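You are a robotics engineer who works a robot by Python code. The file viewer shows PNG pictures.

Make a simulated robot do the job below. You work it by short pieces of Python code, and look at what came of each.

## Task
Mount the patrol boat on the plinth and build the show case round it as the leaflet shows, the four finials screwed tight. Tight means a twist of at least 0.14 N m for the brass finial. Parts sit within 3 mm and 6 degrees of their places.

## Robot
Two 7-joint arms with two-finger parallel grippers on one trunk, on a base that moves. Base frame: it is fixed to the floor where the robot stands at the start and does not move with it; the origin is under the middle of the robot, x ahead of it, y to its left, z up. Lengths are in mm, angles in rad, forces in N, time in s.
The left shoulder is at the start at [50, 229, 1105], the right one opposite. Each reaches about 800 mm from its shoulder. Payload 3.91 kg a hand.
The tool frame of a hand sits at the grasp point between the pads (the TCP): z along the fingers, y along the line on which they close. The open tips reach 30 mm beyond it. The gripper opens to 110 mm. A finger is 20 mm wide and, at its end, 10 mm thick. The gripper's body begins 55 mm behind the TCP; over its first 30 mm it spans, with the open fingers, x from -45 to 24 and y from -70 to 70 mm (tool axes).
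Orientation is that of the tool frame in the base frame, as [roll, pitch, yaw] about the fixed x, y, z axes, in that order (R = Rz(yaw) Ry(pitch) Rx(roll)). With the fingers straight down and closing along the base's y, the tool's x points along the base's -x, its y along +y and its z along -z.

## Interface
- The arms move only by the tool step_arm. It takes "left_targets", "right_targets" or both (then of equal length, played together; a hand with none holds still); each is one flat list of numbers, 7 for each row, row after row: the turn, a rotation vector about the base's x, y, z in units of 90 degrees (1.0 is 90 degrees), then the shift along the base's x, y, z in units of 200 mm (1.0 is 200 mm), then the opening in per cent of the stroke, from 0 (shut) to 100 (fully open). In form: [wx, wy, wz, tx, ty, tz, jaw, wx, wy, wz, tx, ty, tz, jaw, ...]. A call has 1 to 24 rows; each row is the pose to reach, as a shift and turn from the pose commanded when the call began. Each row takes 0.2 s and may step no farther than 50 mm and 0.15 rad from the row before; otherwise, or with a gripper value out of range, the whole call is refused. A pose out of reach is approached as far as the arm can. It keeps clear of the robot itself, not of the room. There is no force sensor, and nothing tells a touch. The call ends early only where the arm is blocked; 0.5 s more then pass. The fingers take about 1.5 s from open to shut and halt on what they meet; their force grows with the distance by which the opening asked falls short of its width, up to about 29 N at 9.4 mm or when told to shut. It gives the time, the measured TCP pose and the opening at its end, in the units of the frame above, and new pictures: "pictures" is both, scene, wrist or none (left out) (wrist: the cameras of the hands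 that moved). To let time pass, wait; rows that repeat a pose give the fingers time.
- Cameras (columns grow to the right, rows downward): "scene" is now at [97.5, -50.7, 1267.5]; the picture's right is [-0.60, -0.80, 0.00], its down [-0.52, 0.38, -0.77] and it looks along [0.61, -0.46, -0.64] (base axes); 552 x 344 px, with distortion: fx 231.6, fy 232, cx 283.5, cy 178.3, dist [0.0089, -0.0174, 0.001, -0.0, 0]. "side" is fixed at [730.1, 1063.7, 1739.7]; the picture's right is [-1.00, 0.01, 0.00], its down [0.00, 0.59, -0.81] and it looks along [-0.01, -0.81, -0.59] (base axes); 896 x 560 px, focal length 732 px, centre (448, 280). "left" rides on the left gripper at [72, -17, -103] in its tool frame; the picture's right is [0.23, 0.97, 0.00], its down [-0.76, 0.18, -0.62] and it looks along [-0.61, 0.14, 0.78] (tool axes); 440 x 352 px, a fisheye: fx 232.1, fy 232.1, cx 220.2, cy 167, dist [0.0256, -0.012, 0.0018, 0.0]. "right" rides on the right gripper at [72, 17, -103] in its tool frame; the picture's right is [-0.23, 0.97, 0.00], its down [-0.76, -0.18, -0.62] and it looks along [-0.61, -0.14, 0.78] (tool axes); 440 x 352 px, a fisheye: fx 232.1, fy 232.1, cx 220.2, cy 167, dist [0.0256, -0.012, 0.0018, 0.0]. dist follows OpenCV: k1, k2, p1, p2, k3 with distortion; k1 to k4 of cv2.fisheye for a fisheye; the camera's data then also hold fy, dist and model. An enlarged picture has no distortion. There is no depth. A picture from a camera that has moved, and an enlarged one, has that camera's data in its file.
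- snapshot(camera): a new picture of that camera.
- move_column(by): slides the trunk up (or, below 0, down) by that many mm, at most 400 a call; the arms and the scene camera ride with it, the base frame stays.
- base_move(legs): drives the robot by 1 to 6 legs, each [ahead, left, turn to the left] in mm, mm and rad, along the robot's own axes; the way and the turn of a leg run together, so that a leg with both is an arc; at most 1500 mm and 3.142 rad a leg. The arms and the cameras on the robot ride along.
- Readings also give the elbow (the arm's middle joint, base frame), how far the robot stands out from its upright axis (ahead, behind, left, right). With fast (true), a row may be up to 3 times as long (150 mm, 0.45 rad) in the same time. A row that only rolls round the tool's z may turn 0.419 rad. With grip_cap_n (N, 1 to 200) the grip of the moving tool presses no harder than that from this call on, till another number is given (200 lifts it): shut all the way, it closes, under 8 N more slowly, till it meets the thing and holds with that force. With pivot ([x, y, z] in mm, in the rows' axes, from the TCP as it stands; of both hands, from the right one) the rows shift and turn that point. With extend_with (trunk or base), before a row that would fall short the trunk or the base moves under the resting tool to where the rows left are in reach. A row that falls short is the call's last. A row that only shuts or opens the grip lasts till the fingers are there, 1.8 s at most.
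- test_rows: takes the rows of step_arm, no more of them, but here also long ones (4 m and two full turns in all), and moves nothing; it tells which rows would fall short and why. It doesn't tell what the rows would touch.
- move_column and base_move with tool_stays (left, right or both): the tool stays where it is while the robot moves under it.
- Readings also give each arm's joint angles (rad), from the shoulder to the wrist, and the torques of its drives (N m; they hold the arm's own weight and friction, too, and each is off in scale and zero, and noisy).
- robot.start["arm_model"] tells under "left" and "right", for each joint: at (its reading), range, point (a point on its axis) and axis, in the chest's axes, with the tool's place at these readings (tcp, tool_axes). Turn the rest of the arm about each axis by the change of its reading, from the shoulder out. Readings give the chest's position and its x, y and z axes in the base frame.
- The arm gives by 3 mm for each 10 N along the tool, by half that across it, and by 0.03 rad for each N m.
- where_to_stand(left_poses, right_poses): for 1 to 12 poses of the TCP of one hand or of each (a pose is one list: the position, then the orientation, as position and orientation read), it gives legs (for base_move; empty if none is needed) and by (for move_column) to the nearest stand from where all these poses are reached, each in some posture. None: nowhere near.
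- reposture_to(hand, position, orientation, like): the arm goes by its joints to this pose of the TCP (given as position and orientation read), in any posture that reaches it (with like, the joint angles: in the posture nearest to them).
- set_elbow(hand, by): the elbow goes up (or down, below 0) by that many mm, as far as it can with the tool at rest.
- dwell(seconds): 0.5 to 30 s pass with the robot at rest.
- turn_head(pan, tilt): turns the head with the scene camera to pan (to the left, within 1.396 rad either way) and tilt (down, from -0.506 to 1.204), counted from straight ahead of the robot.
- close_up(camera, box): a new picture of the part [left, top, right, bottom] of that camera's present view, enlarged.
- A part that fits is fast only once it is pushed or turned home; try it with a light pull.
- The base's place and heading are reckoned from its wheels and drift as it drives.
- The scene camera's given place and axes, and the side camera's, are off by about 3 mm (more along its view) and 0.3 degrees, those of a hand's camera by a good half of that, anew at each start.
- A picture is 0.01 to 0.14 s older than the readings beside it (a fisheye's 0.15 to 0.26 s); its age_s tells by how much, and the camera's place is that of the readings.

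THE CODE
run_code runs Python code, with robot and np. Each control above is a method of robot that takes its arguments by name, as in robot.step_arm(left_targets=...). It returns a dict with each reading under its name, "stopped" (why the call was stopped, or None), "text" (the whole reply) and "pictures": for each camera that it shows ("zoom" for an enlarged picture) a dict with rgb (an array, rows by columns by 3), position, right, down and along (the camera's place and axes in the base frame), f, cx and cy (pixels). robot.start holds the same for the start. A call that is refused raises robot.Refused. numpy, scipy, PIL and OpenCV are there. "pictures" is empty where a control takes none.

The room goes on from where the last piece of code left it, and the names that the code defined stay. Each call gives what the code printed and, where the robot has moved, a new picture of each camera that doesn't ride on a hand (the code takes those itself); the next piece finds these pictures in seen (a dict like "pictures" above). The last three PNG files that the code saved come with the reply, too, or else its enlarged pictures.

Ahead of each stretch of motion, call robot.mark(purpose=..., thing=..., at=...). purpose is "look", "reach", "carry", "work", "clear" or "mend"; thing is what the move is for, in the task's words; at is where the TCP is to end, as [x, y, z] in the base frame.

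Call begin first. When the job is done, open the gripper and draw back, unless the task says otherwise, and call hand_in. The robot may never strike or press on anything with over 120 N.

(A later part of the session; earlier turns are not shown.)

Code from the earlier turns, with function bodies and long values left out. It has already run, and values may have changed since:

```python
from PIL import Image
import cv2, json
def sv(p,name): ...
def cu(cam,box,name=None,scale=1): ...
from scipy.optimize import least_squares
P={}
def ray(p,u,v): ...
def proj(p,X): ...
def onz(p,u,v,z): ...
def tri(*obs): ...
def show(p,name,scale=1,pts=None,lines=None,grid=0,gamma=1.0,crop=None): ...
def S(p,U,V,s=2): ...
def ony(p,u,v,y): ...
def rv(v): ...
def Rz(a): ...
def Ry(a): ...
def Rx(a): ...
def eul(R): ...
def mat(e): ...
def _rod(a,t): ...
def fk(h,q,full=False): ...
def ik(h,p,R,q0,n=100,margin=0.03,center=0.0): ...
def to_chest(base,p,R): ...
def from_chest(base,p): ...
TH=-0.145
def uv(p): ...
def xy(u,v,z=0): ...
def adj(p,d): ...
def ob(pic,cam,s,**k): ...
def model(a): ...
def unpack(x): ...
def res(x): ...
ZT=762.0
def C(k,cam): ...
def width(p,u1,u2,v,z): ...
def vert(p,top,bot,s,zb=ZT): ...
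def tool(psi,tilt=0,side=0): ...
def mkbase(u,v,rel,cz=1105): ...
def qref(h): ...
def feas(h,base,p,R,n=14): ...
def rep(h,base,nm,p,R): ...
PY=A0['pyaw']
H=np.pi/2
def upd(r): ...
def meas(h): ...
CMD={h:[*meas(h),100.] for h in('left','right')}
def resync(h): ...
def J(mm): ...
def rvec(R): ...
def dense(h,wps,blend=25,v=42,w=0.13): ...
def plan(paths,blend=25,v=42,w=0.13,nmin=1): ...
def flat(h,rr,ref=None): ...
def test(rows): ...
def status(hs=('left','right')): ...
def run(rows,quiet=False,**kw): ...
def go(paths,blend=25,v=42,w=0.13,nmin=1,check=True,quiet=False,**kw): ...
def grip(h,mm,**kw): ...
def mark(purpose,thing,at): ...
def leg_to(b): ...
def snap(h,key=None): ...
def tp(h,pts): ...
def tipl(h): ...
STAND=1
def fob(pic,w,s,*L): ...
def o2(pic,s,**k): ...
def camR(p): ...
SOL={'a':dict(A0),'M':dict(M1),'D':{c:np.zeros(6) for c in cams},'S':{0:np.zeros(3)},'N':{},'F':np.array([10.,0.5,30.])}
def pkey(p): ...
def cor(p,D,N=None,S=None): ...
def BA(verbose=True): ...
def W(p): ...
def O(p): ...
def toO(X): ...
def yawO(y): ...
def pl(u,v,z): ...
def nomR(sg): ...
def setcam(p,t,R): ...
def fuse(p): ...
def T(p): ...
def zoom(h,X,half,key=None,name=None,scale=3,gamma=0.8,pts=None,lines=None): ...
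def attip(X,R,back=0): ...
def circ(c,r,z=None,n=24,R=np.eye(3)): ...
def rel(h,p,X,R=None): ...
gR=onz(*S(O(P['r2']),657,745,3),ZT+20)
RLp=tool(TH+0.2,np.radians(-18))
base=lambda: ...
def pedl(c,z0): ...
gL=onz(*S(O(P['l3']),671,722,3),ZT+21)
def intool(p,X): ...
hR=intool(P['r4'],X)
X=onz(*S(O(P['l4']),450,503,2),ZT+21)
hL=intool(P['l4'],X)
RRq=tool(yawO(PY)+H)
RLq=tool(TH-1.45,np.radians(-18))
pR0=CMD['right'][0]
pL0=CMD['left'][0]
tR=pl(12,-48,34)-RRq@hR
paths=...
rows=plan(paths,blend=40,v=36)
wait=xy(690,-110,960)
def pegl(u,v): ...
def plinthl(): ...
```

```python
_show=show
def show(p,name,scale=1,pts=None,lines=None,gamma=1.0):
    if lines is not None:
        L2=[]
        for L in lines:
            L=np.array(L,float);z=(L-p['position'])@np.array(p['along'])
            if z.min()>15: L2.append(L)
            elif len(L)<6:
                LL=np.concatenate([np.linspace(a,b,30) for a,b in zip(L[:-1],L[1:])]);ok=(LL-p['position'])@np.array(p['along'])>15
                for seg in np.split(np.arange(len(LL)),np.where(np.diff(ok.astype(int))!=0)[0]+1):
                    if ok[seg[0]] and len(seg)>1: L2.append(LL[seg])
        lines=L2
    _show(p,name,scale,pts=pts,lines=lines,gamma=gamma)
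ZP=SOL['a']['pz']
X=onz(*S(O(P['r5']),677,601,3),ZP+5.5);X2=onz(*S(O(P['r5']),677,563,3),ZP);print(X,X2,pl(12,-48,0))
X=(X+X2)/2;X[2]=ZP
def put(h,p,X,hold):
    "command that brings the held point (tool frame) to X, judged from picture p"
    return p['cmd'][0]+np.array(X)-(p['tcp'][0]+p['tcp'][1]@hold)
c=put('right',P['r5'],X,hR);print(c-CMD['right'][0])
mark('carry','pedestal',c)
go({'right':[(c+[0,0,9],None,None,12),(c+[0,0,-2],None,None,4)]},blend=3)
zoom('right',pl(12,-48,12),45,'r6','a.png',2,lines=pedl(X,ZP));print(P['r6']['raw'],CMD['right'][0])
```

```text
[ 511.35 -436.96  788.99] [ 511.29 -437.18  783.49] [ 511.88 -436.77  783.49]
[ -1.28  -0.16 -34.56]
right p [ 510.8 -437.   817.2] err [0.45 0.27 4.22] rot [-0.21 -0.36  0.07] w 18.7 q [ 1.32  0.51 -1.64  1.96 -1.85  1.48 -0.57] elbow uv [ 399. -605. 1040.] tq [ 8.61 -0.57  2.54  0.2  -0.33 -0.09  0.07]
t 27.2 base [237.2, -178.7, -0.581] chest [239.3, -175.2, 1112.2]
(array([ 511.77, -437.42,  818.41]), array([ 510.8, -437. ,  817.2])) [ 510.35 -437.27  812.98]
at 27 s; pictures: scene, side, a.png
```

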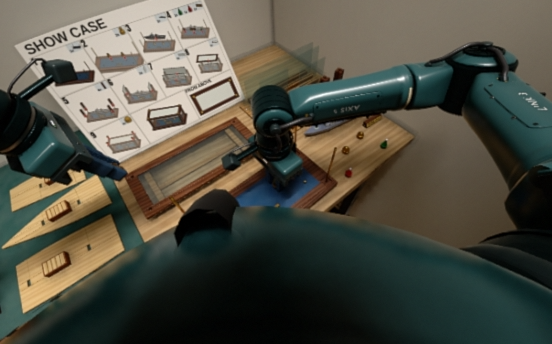

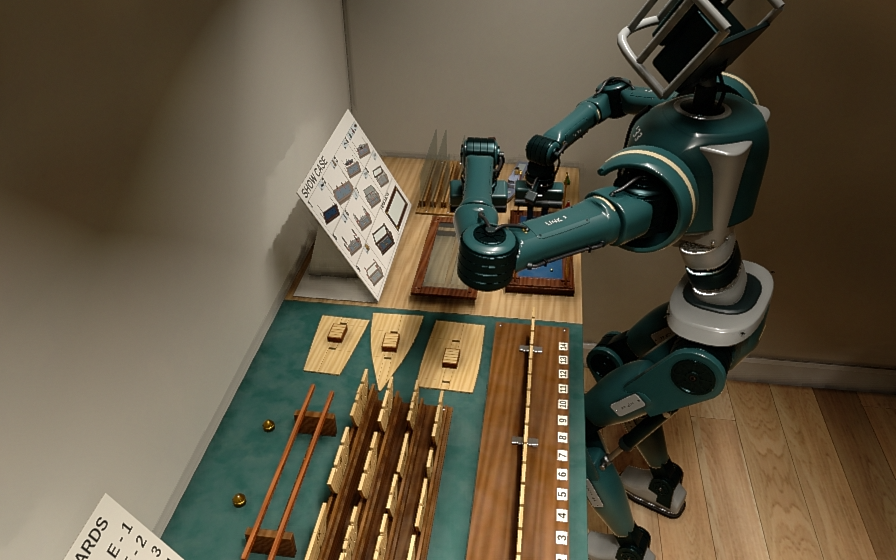

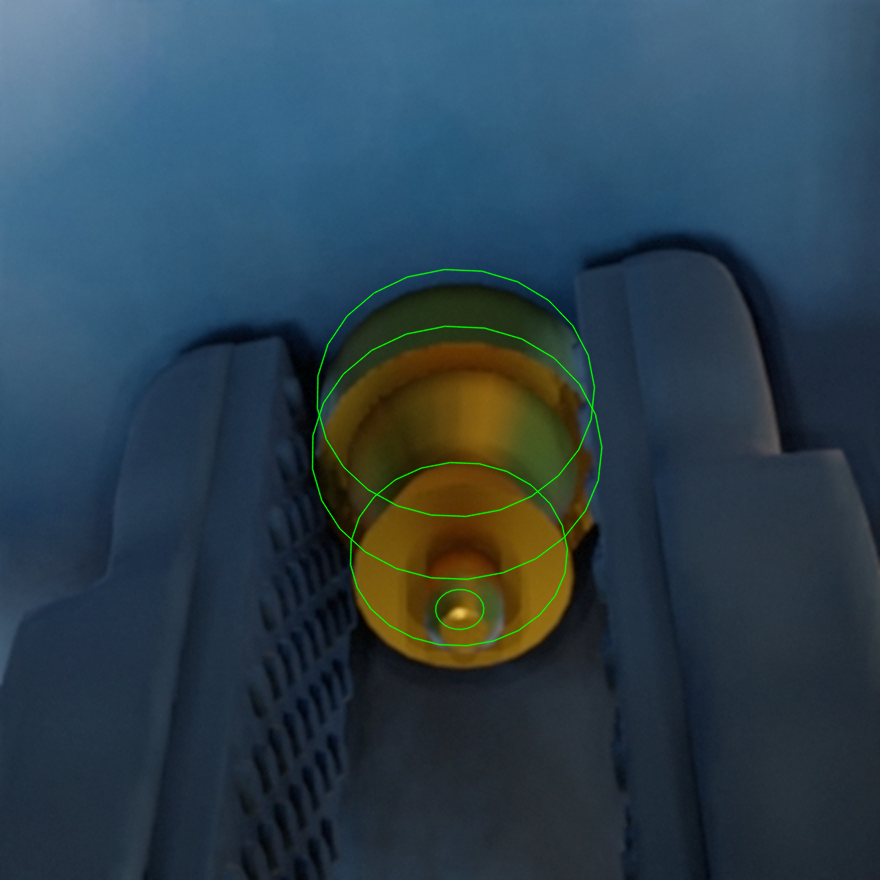

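```python
from scipy.ndimage import map_coordinates, gaussian_filter
def seg(a,b,n=None):
    a=np.array(a,float);b=np.array(b,float);n=n or 20;return a+np.linspace(0.04,0.96,n)[:,None]*(b-a)
def arc(c,r,a0,a1,n=24,R=np.eye(3)):
    return np.array([np.array(c,float)+R@np.array([r*np.cos(a),r*np.sin(a),0]) for a in np.linspace(a0,a1,n)])
def gmask(p):
    "False where the gripper hides the view"
    q=T(p);w=p['w']/2;m=np.ones(p['rgb'].shape[:2],np.uint8)
    boxes=[[(x,s*y,z) for x in(-11.5,11.5) for y in(w-0.5,w+11.5) for z in(31,0)] for s in(1,-1)]+[[(x,s*y,z) for x in(-13,13) for y in(w-0.5,w+17) for z in(13,-60)] for s in(1,-1)]+[[(x,y,z) for x in(-25,25) for y in(-67,67) for z in(-53,-80)]]
    for b in boxes:
        cv2.fillConvexPoly(m,cv2.convexHull(np.round(proj(q,b)).astype(np.int32)),0)
    return m
def edgefit(items,x0,sig0,searches=(10,6,3,2),sm=1.0,gmin=2.0,out=None,scale=3,sigpx=0.5):
    """items: list of (pic, camfn(x), curvesfn(x), usemask). returns x, sd"""
    x=np.array(x0,float);x0=x.copy();sig0=np.array(sig0,float)
    IM=[gaussian_filter(255*(it[0]['rgb']/255.)**0.7,(sm,sm,0)) for it in items];MK=[gmask(it[0]) if it[3] else None for it in items]
    for sr in searches:
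        data=[]
        for (p,cf,mf,um),im,mk in zip(items,IM,MK):
            cam=cf(x);U=[];Nn=[];Z=[]
            for c in mf(x):
                u=proj(cam,c);t=np.gradient(u,axis=0);t/=np.linalg.norm(t,axis=1)[:,None]+1e-9;U.append(u);Nn.append(np.c_[-t[:,1],t[:,0]]);Z.append((c-cam['position'])@cam['along'])
            U=np.concatenate(U);Nn=np.concatenate(Nn);Z=np.concatenate(Z);s=np.arange(-sr-1,sr+1.01,0.25)
            ok=(U[:,0]>3)&(U[:,0]<im.shape[1]-4)&(U[:,1]>3)&(U[:,1]<im.shape[0]-4)&(Z>10)
            if mk is not None: ok&=mk[np.clip(U[:,1],0,im.shape[0]-1).astype(int),np.clip(U[:,0],0,im.shape[1]-1).astype(int)]>0
            Q=U[:,None]+s[None,:,None]*Nn[:,None];Tn=np.c_[Nn[:,1],-Nn[:,0]]
            pr=sum(np.stack([map_coordinates(im[...,c],[Q[...,1]+k*Tn[:,None,1],Q[...,0]+k*Tn[:,None,0]],order=1,mode='nearest') for c in range(3)],-1) for k in(-1.5,0,1.5))/3
            g=np.linalg.norm(pr[:,4:]-pr[:,:-4],axis=2);ss=s[2:-2];gw=g*np.exp(-0.5*(ss/(1.2*sr))**2);i=gw.argmax(1);k=np.arange(len(i))
            for _ in range(3):
                i=np.where((i<len(ss)-1)&(g[k,np.minimum(i+1,len(ss)-1)]>g[k,i]),i+1,np.where((i>0)&(g[k,np.maximum(i-1,0)]>g[k,i]),i-1,i))
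            ok&=(i>0)&(i<len(ss)-1)&(g[k,i]>gmin)
            wv=np.maximum(g-0.75*g[k,i][:,None],0)*(abs(ss[None]-ss[i][:,None])<2);d=(wv*ss).sum(1)/(wv.sum(1)+1e-9)
            data.append((U+d[:,None]*Nn,Nn,ok))
        def res(xx):
            r=[(((proj(cf(xx),np.concatenate(mf(xx)))-E)*Nn).sum(1)/sigpx)[ok] for (p,cf,mf,um),(E,Nn,ok) in zip(items,data)]
            return np.concatenate(r+[(xx-x0)/sig0*1.0])
        npri=len(x)
        def loss(z):
            c=(1+sr/3)**2;rho=np.array([c*np.log1p(z/c),1/(1+z/c),-1/c/(1+z/c)**2]);rho[:,-npri:]=[z[-npri:],np.ones(npri),np.zeros(npri)];return rho
        so=least_squares(res,x,loss=loss,x_scale=np.minimum(sig0,1));x=so.x
    sd=np.sqrt(np.diag(np.linalg.pinv(so.jac.T@so.jac)));r=so.fun[:-npri]*sigpx
    print('n',len(r),'mad px %.2f'%np.median(abs(r)))
    if out:
        for (p,cf,mf,um),(E,Nn,ok),nm in zip(items,data,out):
            if not nm: continue
            im=cv2.resize((255*(p['rgb']/255.)**0.7).astype(np.uint8),None,fx=scale,fy=scale,interpolation=cv2.INTER_CUBIC)
            for u,e,o in zip(proj(cf(x),np.concatenate(mf(x))),E,ok):
                if abs(u).max()<3000:
                    if o: cv2.circle(im,tuple(np.round((e+.5)*scale-.5).astype(int)),2,(255,0,0),-1)
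                    cv2.circle(im,tuple(np.round((u+.5)*scale-.5).astype(int)),1,(0,255,0),-1)
            Image.fromarray(im).save(nm)
    return x,sd
def camdir(p,c,R=np.eye(3)):
    d=R.T@(p['position']-c);return np.arctan2(d[1],d[0])
def pedcur(cam,c,R,r=(10,7),hh=(8.5,21)):
    a=camdir(cam,c,R);up=R[:,2]
    return [arc(c,r[0],a-0.9,a+0.9,16,R),arc(c+hh[0]*up,r[0],a-0.9,a+0.9,16,R),arc(c+hh[1]*up,r[1],a+0.6,a+2*np.pi-0.6,36,R)]
FL=np.diag([1.,-1,-1])
def fitped(k,h0,R0,out=None):
    p=P[k];cam=T(p)
    x,sd=edgefit([(p,lambda x:cam,lambda x:pedcur(cam,x[:3],rv([x[3],x[4],0])@R0),True)],np.r_[h0,0,0],[1,1,1.5,0.02,0.02],out=[out])
    print(k,x[:3],np.degrees(x[3:]),sd);return x
for k in('r4','r5','r6'): fitped(k,hR,FL,'a.png' if k=='r6' else None)
zoom('right',[220,115],115,'r6w','b.png',3,lines=plinthl());
```

```text
n 54 mad px 0.15
r4 [ 0.15  0.23 32.48] [-0.6   1.49] [0.07 0.06 0.17 0.   0.  ]
n 55 mad px 0.24
r5 [ 0.23  0.24 32.38] [-0.6   1.51] [0.08 0.06 0.17 0.   0.  ]
n 56 mad px 0.11
r6 [ 0.32  0.23 31.79] [-0.13  0.57] [0.07 0.05 0.16 0.   0.  ]
at 27 s; pictures: a.png, b.png
```

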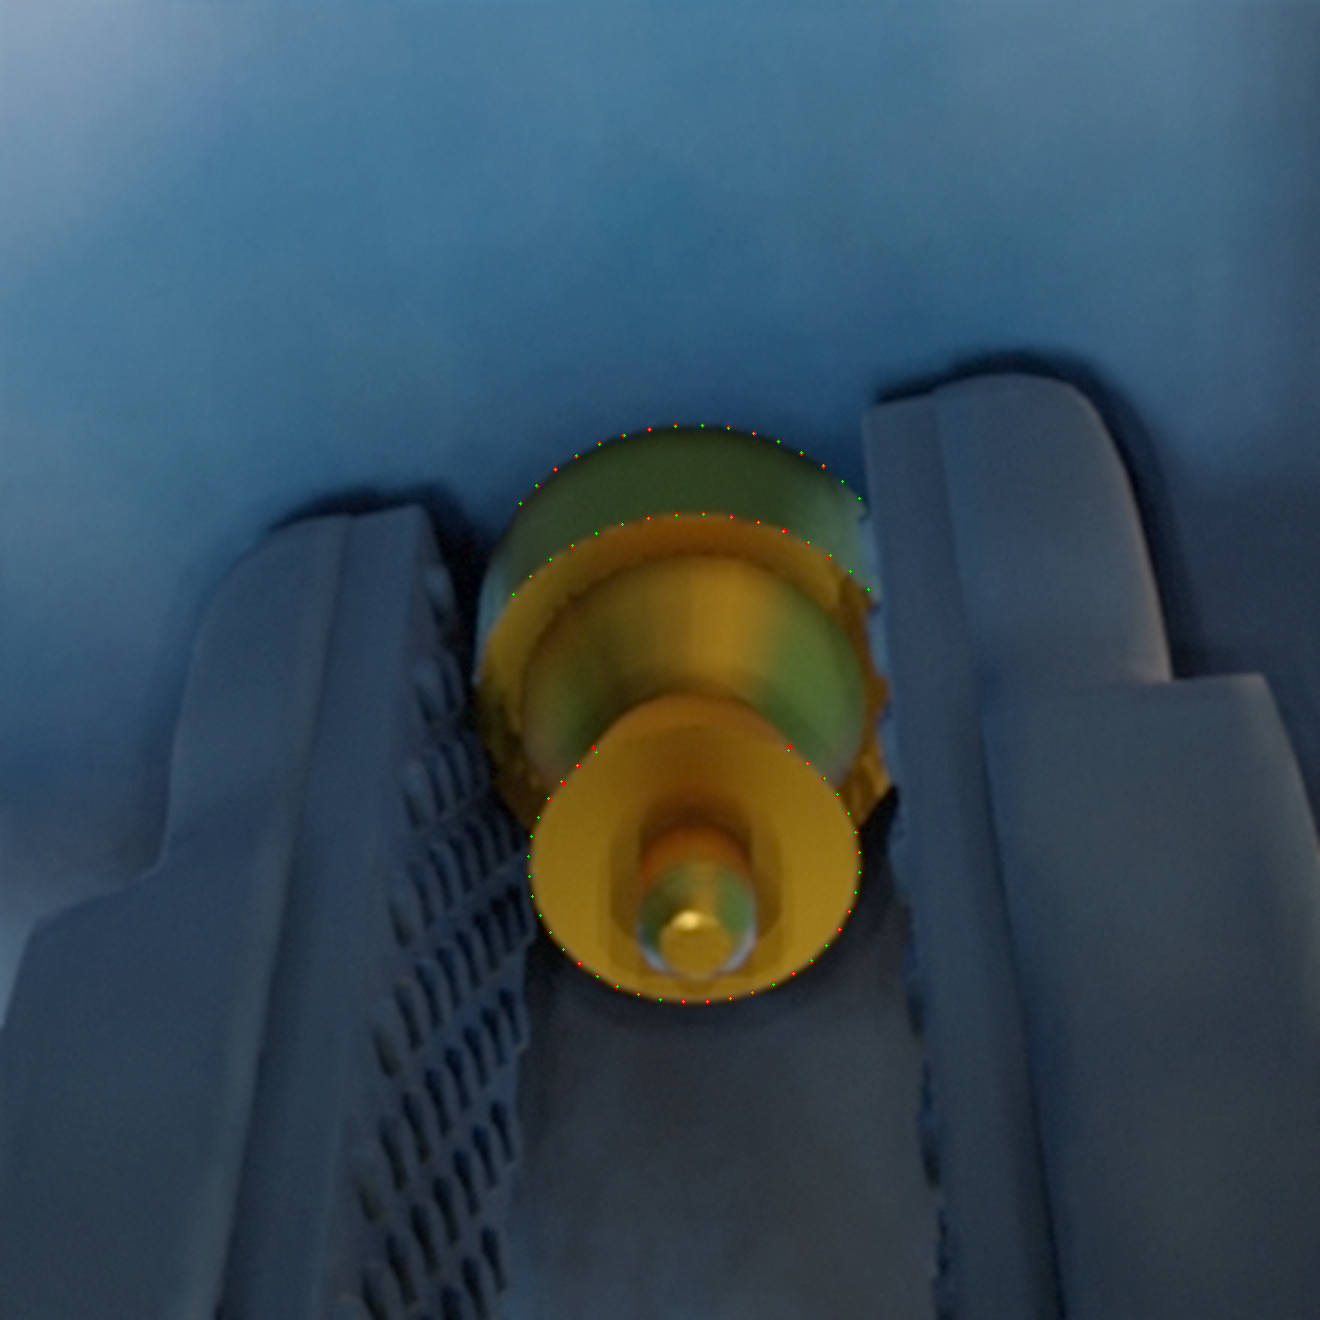

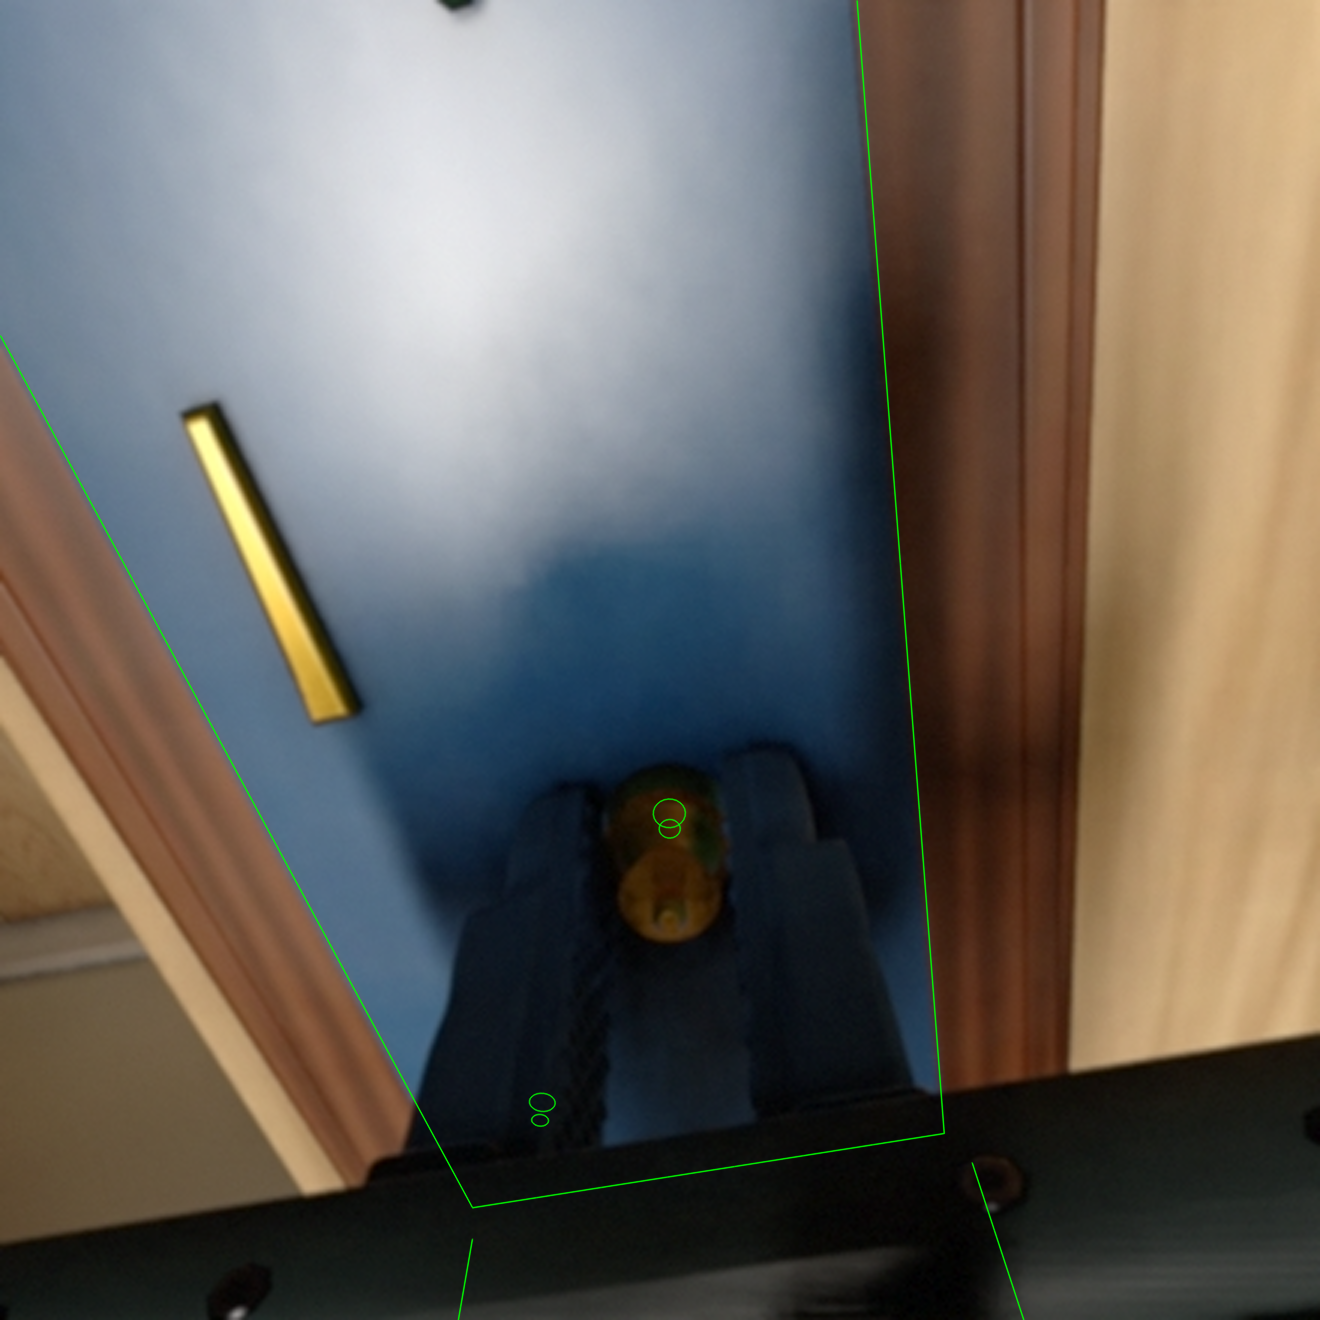

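```python
def plpose():
    return pl(0,0,0),Rz(yawO(SOL['a']['pyaw']))
def camP(p,x):
    "camera in the plinth frame, the TCP pose corrected by x (shift, turn)"
    c,R=plpose();t,Rt=p['tcp'];return cor(setcam(p,R.T@(t-c)+x[:3],rv(x[3:6])@R.T@Rt),SOL['D'][p['cam']])
def tcpP(p,x):
    c,R=plpose();t,Rt=p['tcp'];return R.T@(t-c)+x[:3],rv(x[3:6])@R.T@Rt
zoom('right',pl(12,48,0),25,'r6p','a.png',2,lines=plinthl())
def pts_res(p,x,L): return np.concatenate([(proj(camP(p,x),X)[0]-[(U+.5)/s-.5,(V+.5)/s-.5]) for X,U,V,s in L])
for bw in(49.7,50.0):
    cv=lambda x:[seg([bw,-110,0],[bw,70,0],60),seg([-bw,-110,0],[-bw,70,0],60),seg([-bw,-131,0],[bw,-131,0],30)]
    for k in('r5w','r6w'):
        x,sd=edgefit([(P[k],lambda x:camP(P[k],x),cv,True)],np.zeros(6),[2,1,2,.002,.002,.003],searches=(4,3,2))
        print(bw,k,tcpP(P[k],x)[0],x[:3],np.degrees(x[3:]),sd[:3])
```

```text
n 108 mad px 0.15
49.7 r5w [ 12.99 -49.5   65.68] [ 0.57 -1.19 -0.94] [ 0.21 -0.01 -0.02] [0.15 0.33 0.14]
n 91 mad px 0.08
49.7 r6w [ 11.75 -48.51  33.34] [ 0.29  0.   -0.97] [ 0.18 -0.   -0.05] [0.1  1.   0.11]
n 108 mad px 0.13
50.0 r5w [ 13.17 -48.67  66.67] [ 0.75 -0.35  0.05] [ 0.22 -0.   -0.02] [0.16 0.33 0.14]
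n 90 mad px 0.08
50.0 r6w [ 11.92 -48.51  34.18] [ 0.46  0.   -0.14] [ 0.17 -0.   -0.04] [0.1  1.   0.11]
at 27 s; pictures: a.png
```

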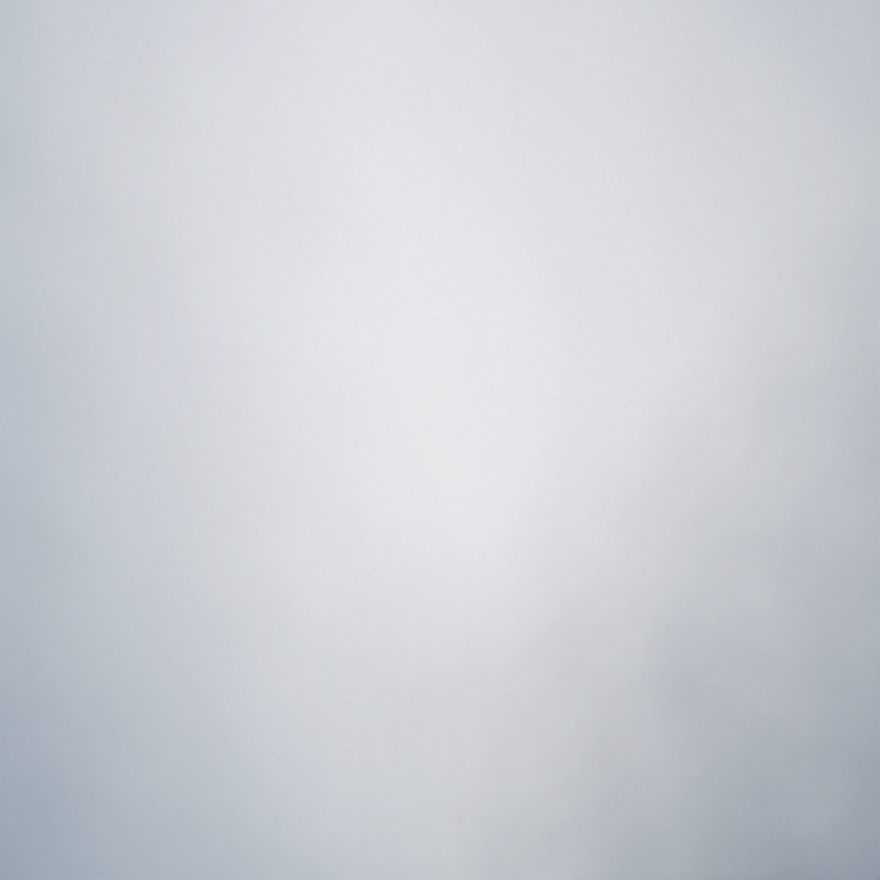

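```python
bluecv=lambda x:[seg([50,-125,0],[50,125,0],80),seg([-50,-125,0],[-50,125,0],80),seg([-50,-131,0],[50,-131,0],30),seg([-50,131,0],[50,131,0],30)]
def height(h,key,c=(220,115),half=115,out=None):
    p=zoom(h,list(c),half,key)
    x,sd=edgefit([(p,lambda x:camP(p,x),bluecv,True)],np.zeros(6),[2,1,2,.002,.002,.003],searches=(5,3,2),out=[out])
    print(key,'tcp in plinth',tcpP(p,x)[0],'corr',x[:3],np.degrees(x[3:]),sd[:3]);p['x']=x;return tcpP(p,x)
mark('work','pedestal',c)
go({'right':[(CMD['right'][0]+[0,0,-3.5],None,None,2)]})
zoom('right',pl(12,-48,12),45,'r7');x=fitped('r7',hR,FL,'a.png');height('right','r7w');print(P['r7']['raw'])
```

```text
right p [ 511.6 -436.3  816.7] err [1.25 0.97 7.22] rot [-0.21 -0.36  0.07] w 19.0 q [ 1.32  0.51 -1.65  1.96 -1.85  1.47 -0.57] elbow uv [ 399. -606. 1041.] tq [ 7.5  -0.53  1.51 -0.08 -0.4  -0.32  0.04]
t 28.3 base [237.2, -178.7, -0.581] chest [238.6, -176.8, 1111.7]
n 57 mad px 0.13
r7 [ 0.3   0.18 31.74] [0.02 0.62] [0.07 0.05 0.16 0.   0.  ]
n 87 mad px 0.06
r7w tcp in plinth [ 11.89 -47.41  34.03] corr [0.5  0.   0.63] [ 0.13  0.   -0.04] [0.1  1.   0.11]
(array([ 511.07, -435.91,  817.08]), array([ 511.6, -436.3,  816.7]))
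at 28 s; pictures: scene, side, a.png
```

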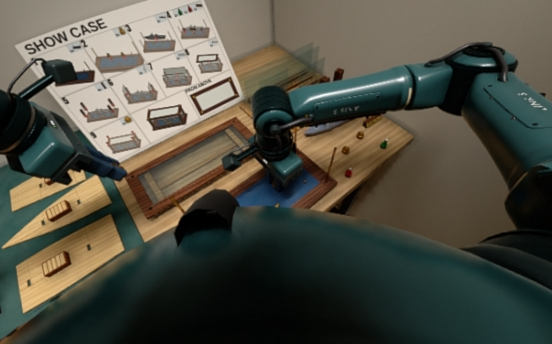

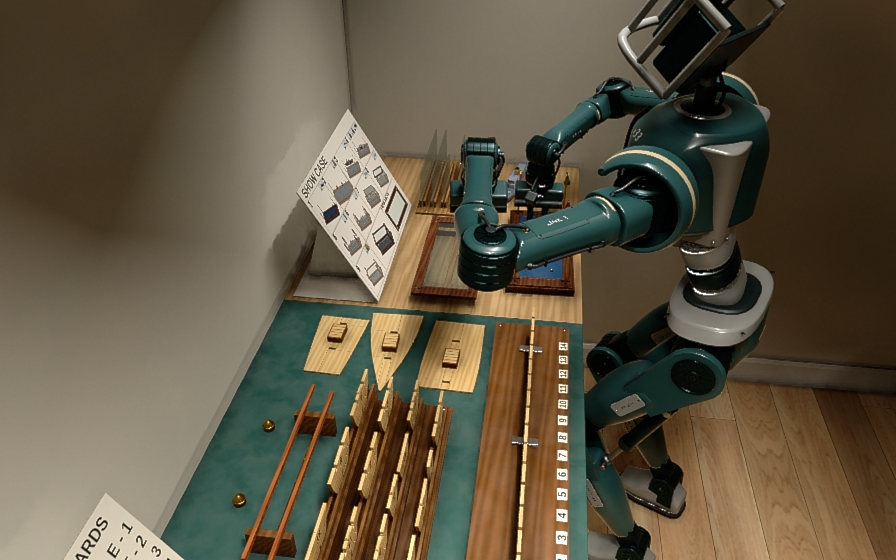

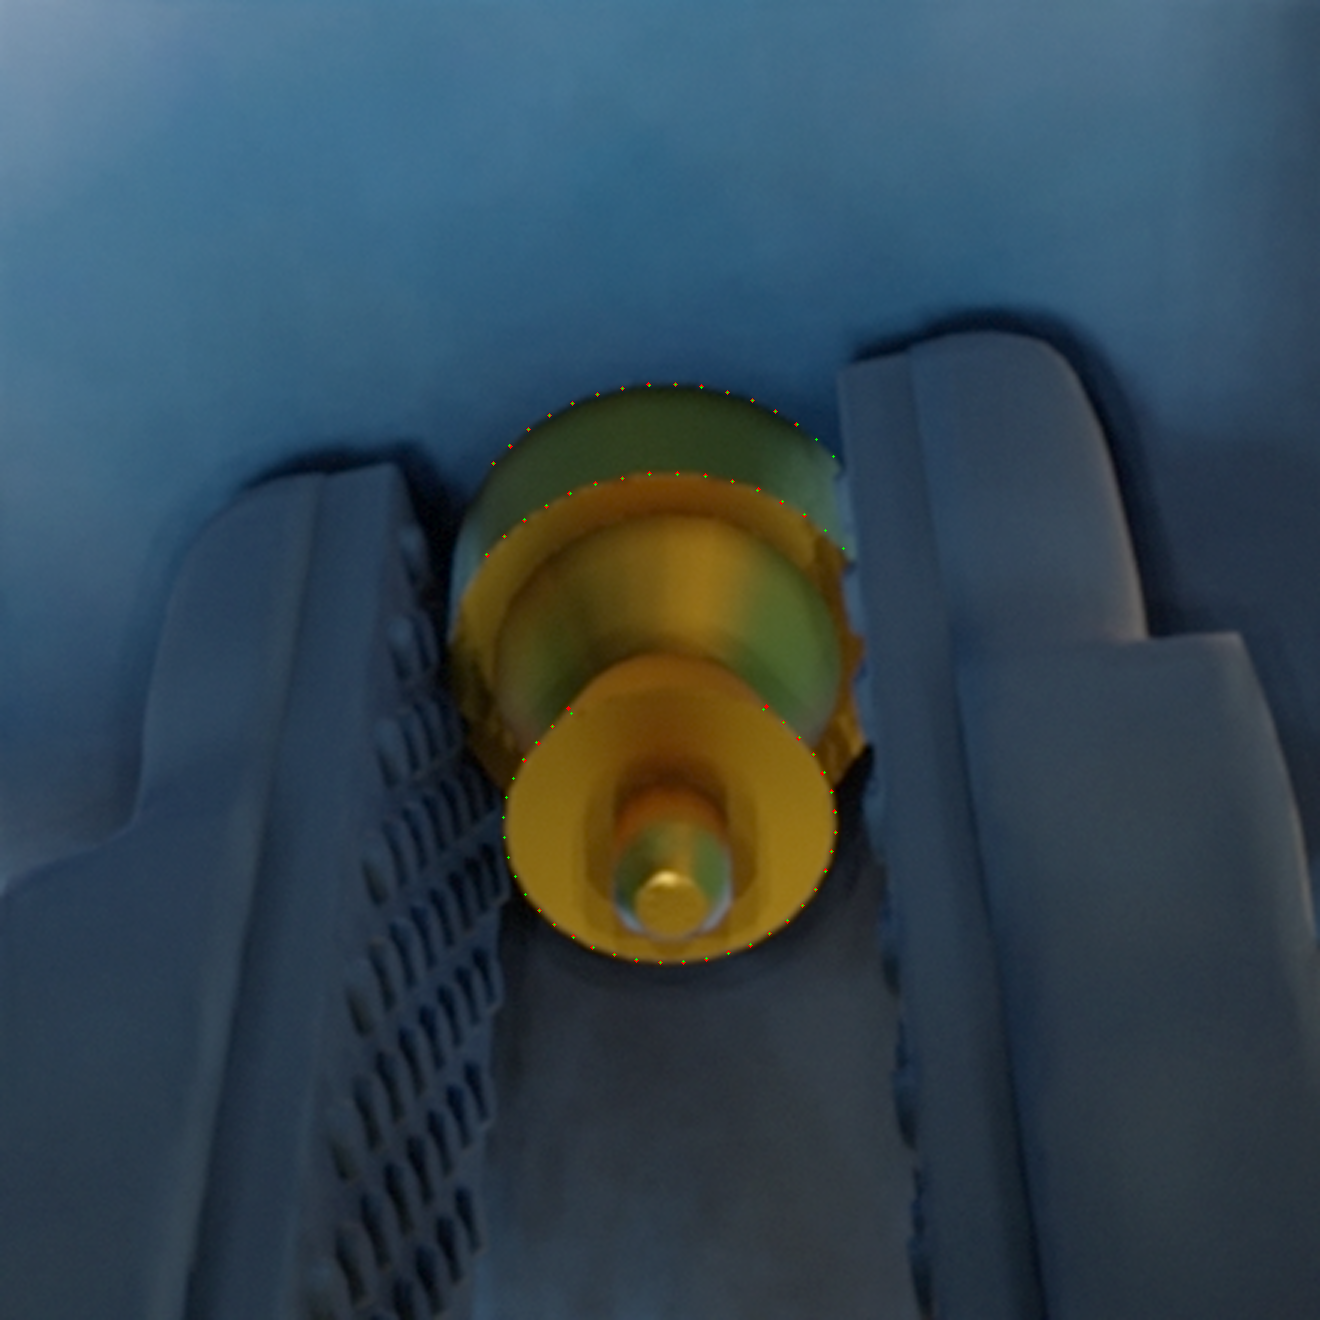

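```python
zoom('right',pl(-30,0,0),50,'r7rib','a.png',3)
p=P['r5w'];cv=bluecv
x5,sd=edgefit([(p,lambda x:camP(p,x),cv,True)],np.zeros(6),[2,1,2,.002,.002,.003],searches=(4,3,2))
c5=camP(p,x5)
print('pegR base',onz(*S(camP(P['r5'],x5),677,563,3),0),'top',onz(*S(camP(P['r5'],x5),677,601,3),5.5),'pegL',onz(*S(c5,491,19,3),0))
for hh in(3,5):
    print(hh,'r5',[onz(*S(c5,*q,3),hh)[:2] for q in((275,363),(302,354),(373,619),(403,612))])
    c7=camP(P['r6w'],P['r7w']['x']*[1,0,0,1,1,1]+[0,0,-0.14,0,0,0])
    print(hh,'r6',[onz(*S(c7,*q,3),hh)[:2] for q in((181,412),(218,401),(313,724),(353,715))])
```

```text
n 106 mad px 0.15
pegR base [ 12.21 -48.59   0.  ] top [ 12.24 -48.39   5.5 ] pegL [12.25 48.14  0.  ]
3 r5 [array([-31.87,  19.67]), array([-27.36,  19.82]), array([-33.33, -19.78]), array([-27.68, -19.84])]
3 r6 [array([-31.74,  18.84]), array([-26.92,  18.89]), array([-33.54, -20.78]), array([-27.43, -20.82])]
5 r5 [array([-31.15,  19.74]), array([-26.69,  19.88]), array([-32.59, -19.24]), array([-27.01, -19.3 ])]
5 r6 [array([-30.87,  18.94]), array([-26.12,  18.99]), array([-32.64, -20.1 ]), array([-26.62, -20.14])]
at 28 s; pictures: a.png
```

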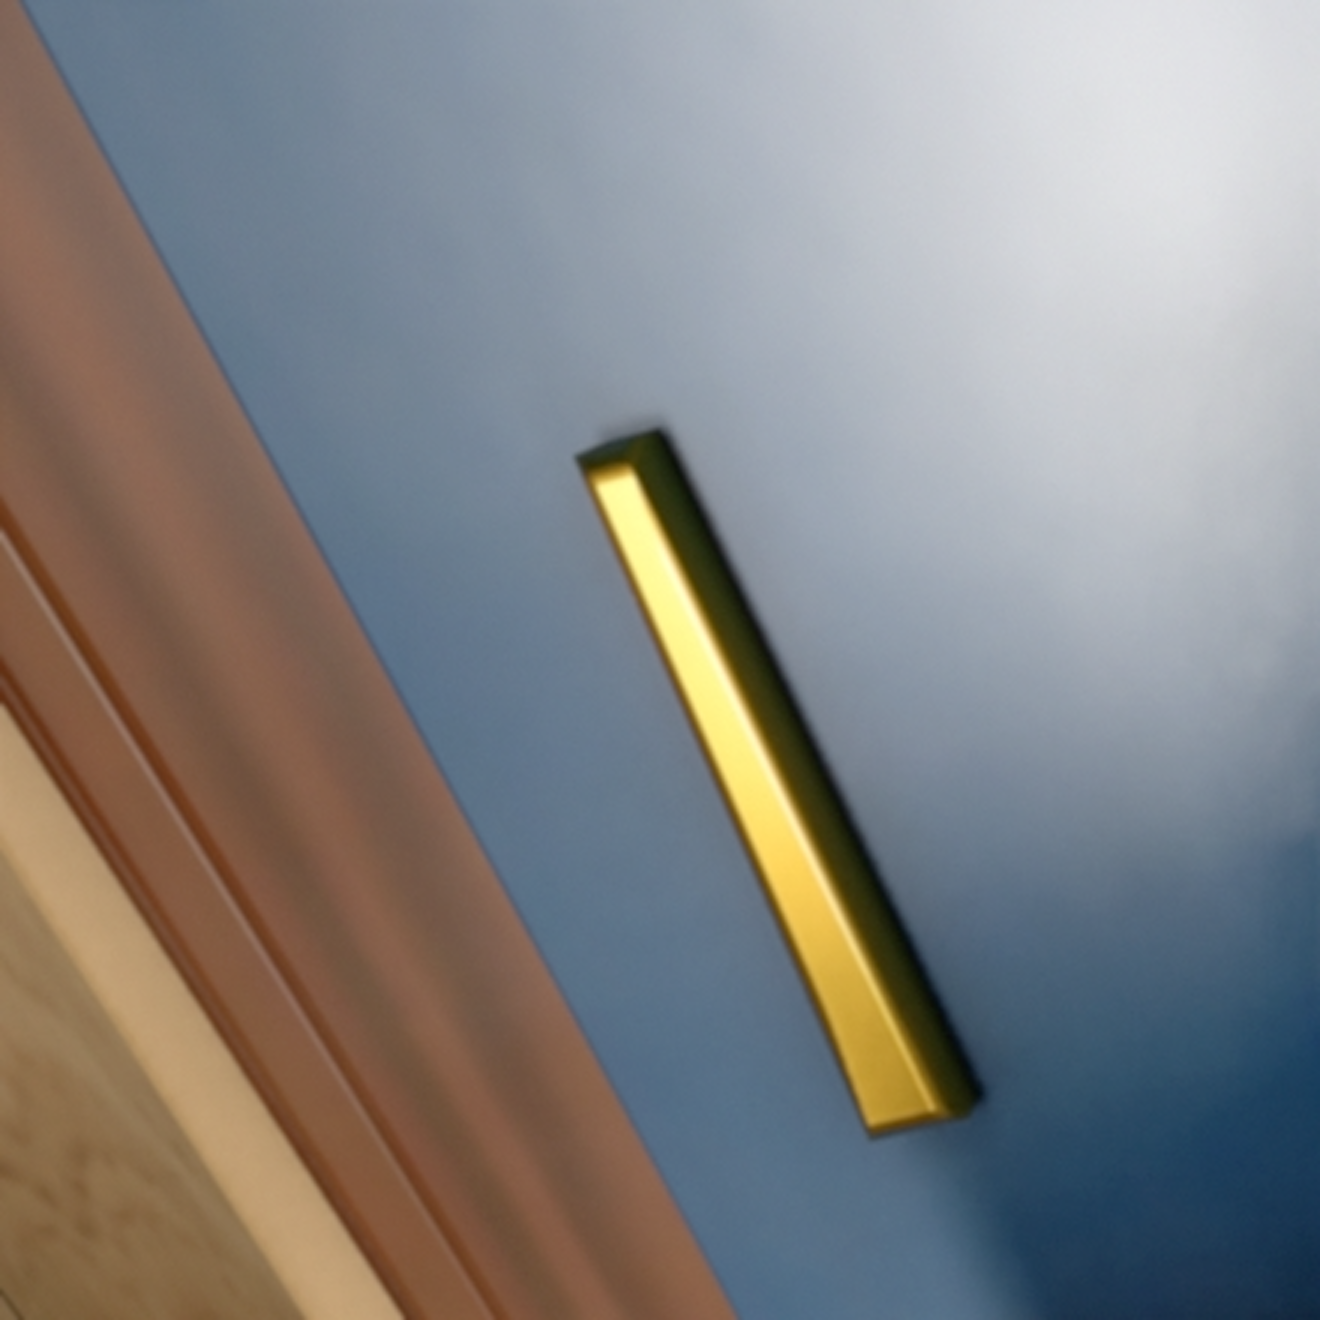

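```python
print('tblFR',tri(S(W(P['r0b']),8,342,3),S(W(P['sd2']),737,250,1)))
print('post plate corner top',tri(S(W(P['r1b']),377,338,3),S(W(P['sd2']),161,514,1),S(W(P['post_sc']),264,768,2.5)))
print('post plate corner bot',tri(S(W(P['sd2']),160,529,1),S(W(P['post_sc']),265,787,2.5)))
print('rack corner bot',tri(S(W(P['pan_sd']),617,814,1.5),S(W(P['pan_sc']),361,838,2.5)),tri(S(W(P['pan_sd']),617,799,1.5),S(W(P['pan_sc']),360,820,2.5)))
print('name plate bot',tri(S(W(P['sd2']),484,323,1),S(W(P['post_sc']),1210,821,2.5),S(W(P['r0b']),489,668,3)))
```

```text
tblFR (array([ 345.86, -829.53,  760.15]), [0.2, 0.2])
post plate corner top (array([ 610.24, -592.52,  766.73]), [0.6, 0.29, 0.35])
post plate corner bot (array([ 610.79, -593.57,  759.95]), [0.56, 0.56])
rack corner bot (array([ 698.13, -561.83,  759.44]), [0.14, 0.14]) (array([ 698.19, -561.26,  765.45]), [0.19, 0.19])
name plate bot (array([ 463.72, -764.2 ,  760.22]), [0.66, 0.36, 0.56])
at 28 s; pictures: none, as the robot has not moved
```

```python
ZT=760.0
def pedcur(cam,c,R,r=(10.1,7.075),hh=(8.6,21.2)):
    a=camdir(cam,c,R);up=R[:,2]
    return [arc(c,r[0],a-0.9,a+0.9,16,R),arc(c+hh[0]*up,r[0],a-0.9,a+0.9,16,R),arc(c+hh[1]*up,r[1],a+0.6,a+2*np.pi-0.6,36,R)]
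bluecv=lambda x:[seg([49.65,-125,0],[49.65,125,0],80),seg([-49.65,-125,0],[-49.65,125,0],80),seg([-49.6,-130.7,0],[49.6,-130.7,0],30),seg([-49.6,130.7,0],[49.6,130.7,0],30)]
X=onz(*S(O(P['l4']),450,503,2),ZT+21.2);X[2]=ZT;hL=intool(P['l4'],X);print(hL)
q=T(P['r7']);s=snap('right');s.update(stand=STAND);fuse(s)
for U,V in((152,442),(751,347)):
    o,d=ray(*S(T(s),U,V,2));print('rail corner',o+d*(-55-o[2])/d[2])
bow=toO(SOL['M']['bow']);stern=toO((SOL['M']['sternF']+SOL['M']['sternB'])/2);bc=(bow+stern)/2;byaw=np.arctan2(*(bow-stern)[[1,0]]);print(bow,stern,np.linalg.norm(bow-stern),byaw-TH-H)
RB=tool(byaw,0,np.radians(-10));print(uv(RB[:,2]))
gB=np.array([bc[0],bc[1],bc[2]])
RLq=tool(yawO(PY)-1.5,np.radians(-18))
tL=pl(12,48+15,30)-RLq@hL
c0=CMD['right'][0]+[0,0,6.5]
paths={'right':[(c0+[0,0,62],None,J(40)),(xy(565,-500,890),tool(byaw,0,np.radians(-4)),J(54)),(attip(gB,RB,60),RB,J(54)),(attip(gB,RB,34),RB,J(54))],'left':[(tL+[5,8,125],RLq,None),(tL,RLq,None)]}
sv_=CMD['right'];CMD['right']=[c0,sv_[1],J(30)];rows=plan(paths,blend=35,v=32);CMD['right']=sv_
print(len(rows['left']),test(rows))
for h in rows:
    for p_,R_,j in rows[h]: print(uv(p_+30*R_[:,2]).round(),end=' ')
    print()
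```

```text
[-3.1   0.13 36.7 ]
rail corner [ 22.19 -55.35 -55.  ]
rail corner [ 22.06  55.77 -55.  ]
[ 571.22 -608.43  780.9 ] [ 502.59 -826.74  781.2 ] 228.84904706327566 -0.1595855316800312
[ 0.17 -0.03 -0.98]
13 every row is in reach
[ 568. -359.  797.] [ 568. -359.  824.] [ 568. -377.  848.] [ 568. -409.  852.] [ 568. -441.  855.] [ 567. -472.  858.] [ 572. -504.  858.] [ 582. -535.  855.] [ 595. -564.  850.] [ 608. -593.  846.] [ 621. -622.  841.] [ 628. -631.  823.] [ 629. -632.  815.] 
[ 685. -125.  932.] [ 670. -141.  934.] [ 652. -158.  936.] [ 634. -176.  938.] [ 616. -194.  940.] [ 598. -212.  942.] [ 581. -229.  940.] [ 570. -240.  921.] [ 569. -243.  896.] [ 568. -245.  871.] [ 567. -246.  846.] [ 567. -248.  828.] [ 567. -248.  821.]
at 28 s; pictures: scene, side
```

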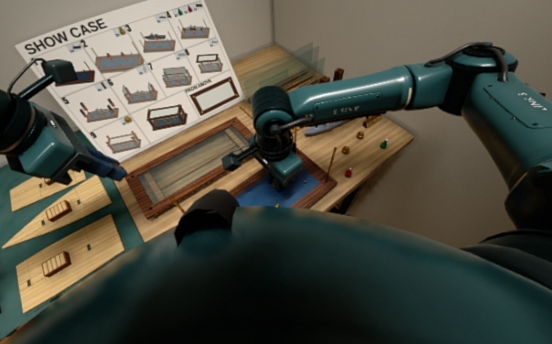

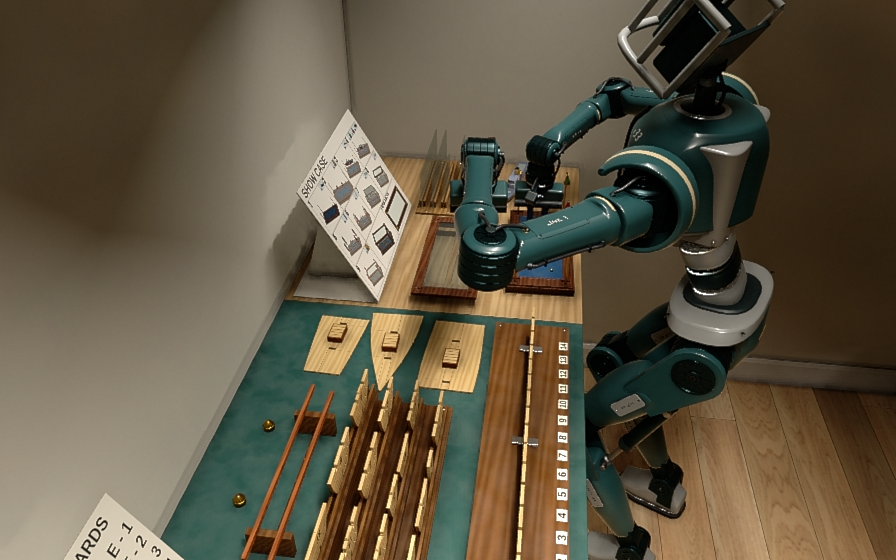

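```python
RB=tool(byaw,0,np.radians(-5))
mark('clear','pedestal',c0+[0,0,62])
run({'right':[(c0,CMD['right'][1],0)]},quiet=True);grip('right',30,quiet=True)
mark('carry','second pedestal',tL)
paths['right']=[(c0+[0,0,66],None,J(32)),(xy(562,-510,890),tool(byaw,0,np.radians(-2)),J(34)),(attip(gB,RB,60),RB,J(52)),(attip(gB,RB,36),RB,J(52))]
go(paths,blend=35,v=32)
zoom('left',pl(12,48,15),45,'l5','a.png',3,lines=plinthl());xl=fitped('l5',hL,RLp.T@np.eye(3),None)
height('left','l5w',out='b.png')
zoom('right',[225,135],100,'r8','c.png',3,pts=[bow,stern,toO(SOL['M']['mast'])]);
```

```text
right p [ 533.  -715.9  846.2] err [ 1.59 -0.04 -0.6 ] rot [-0.1   0.07 -0.01] w 51.6 q [ 1.36  0.84 -1.5   1.44 -1.73  1.39 -1.24] elbow uv [ 316. -658. 1070.] tq [14.22  0.74  6.27  1.53  0.09 -0.08  0.12]
left p [ 527.3 -319.4  849.5] err [ 2.01 -1.26  0.15] rot [-0.27  0.21  0.17] w 18.5 q [ 1.4   0.6  -1.74  2.29 -2.06  1.23  0.73] elbow uv [ 711.   78. 1064.] tq [10.51  0.57  5.89  2.08 -0.13 -0.08  0.08]
t 32.5 base [237.2, -178.7, -0.581] chest [239.2, -176.6, 1113.7]
n 46 mad px 0.14
l5 [-3.84  0.08 37.44] [0.09 0.05] [0.11 0.09 0.23 0.   0.  ]
n 110 mad px 0.16
l5w tcp in plinth [12.48 70.   64.99] corr [-1.36 -0.   -0.62] [ 0.19  0.   -0.04] [0.15 1.   0.17]
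at 33 s; pictures: scene, side, a.png, b.png, c.png
```

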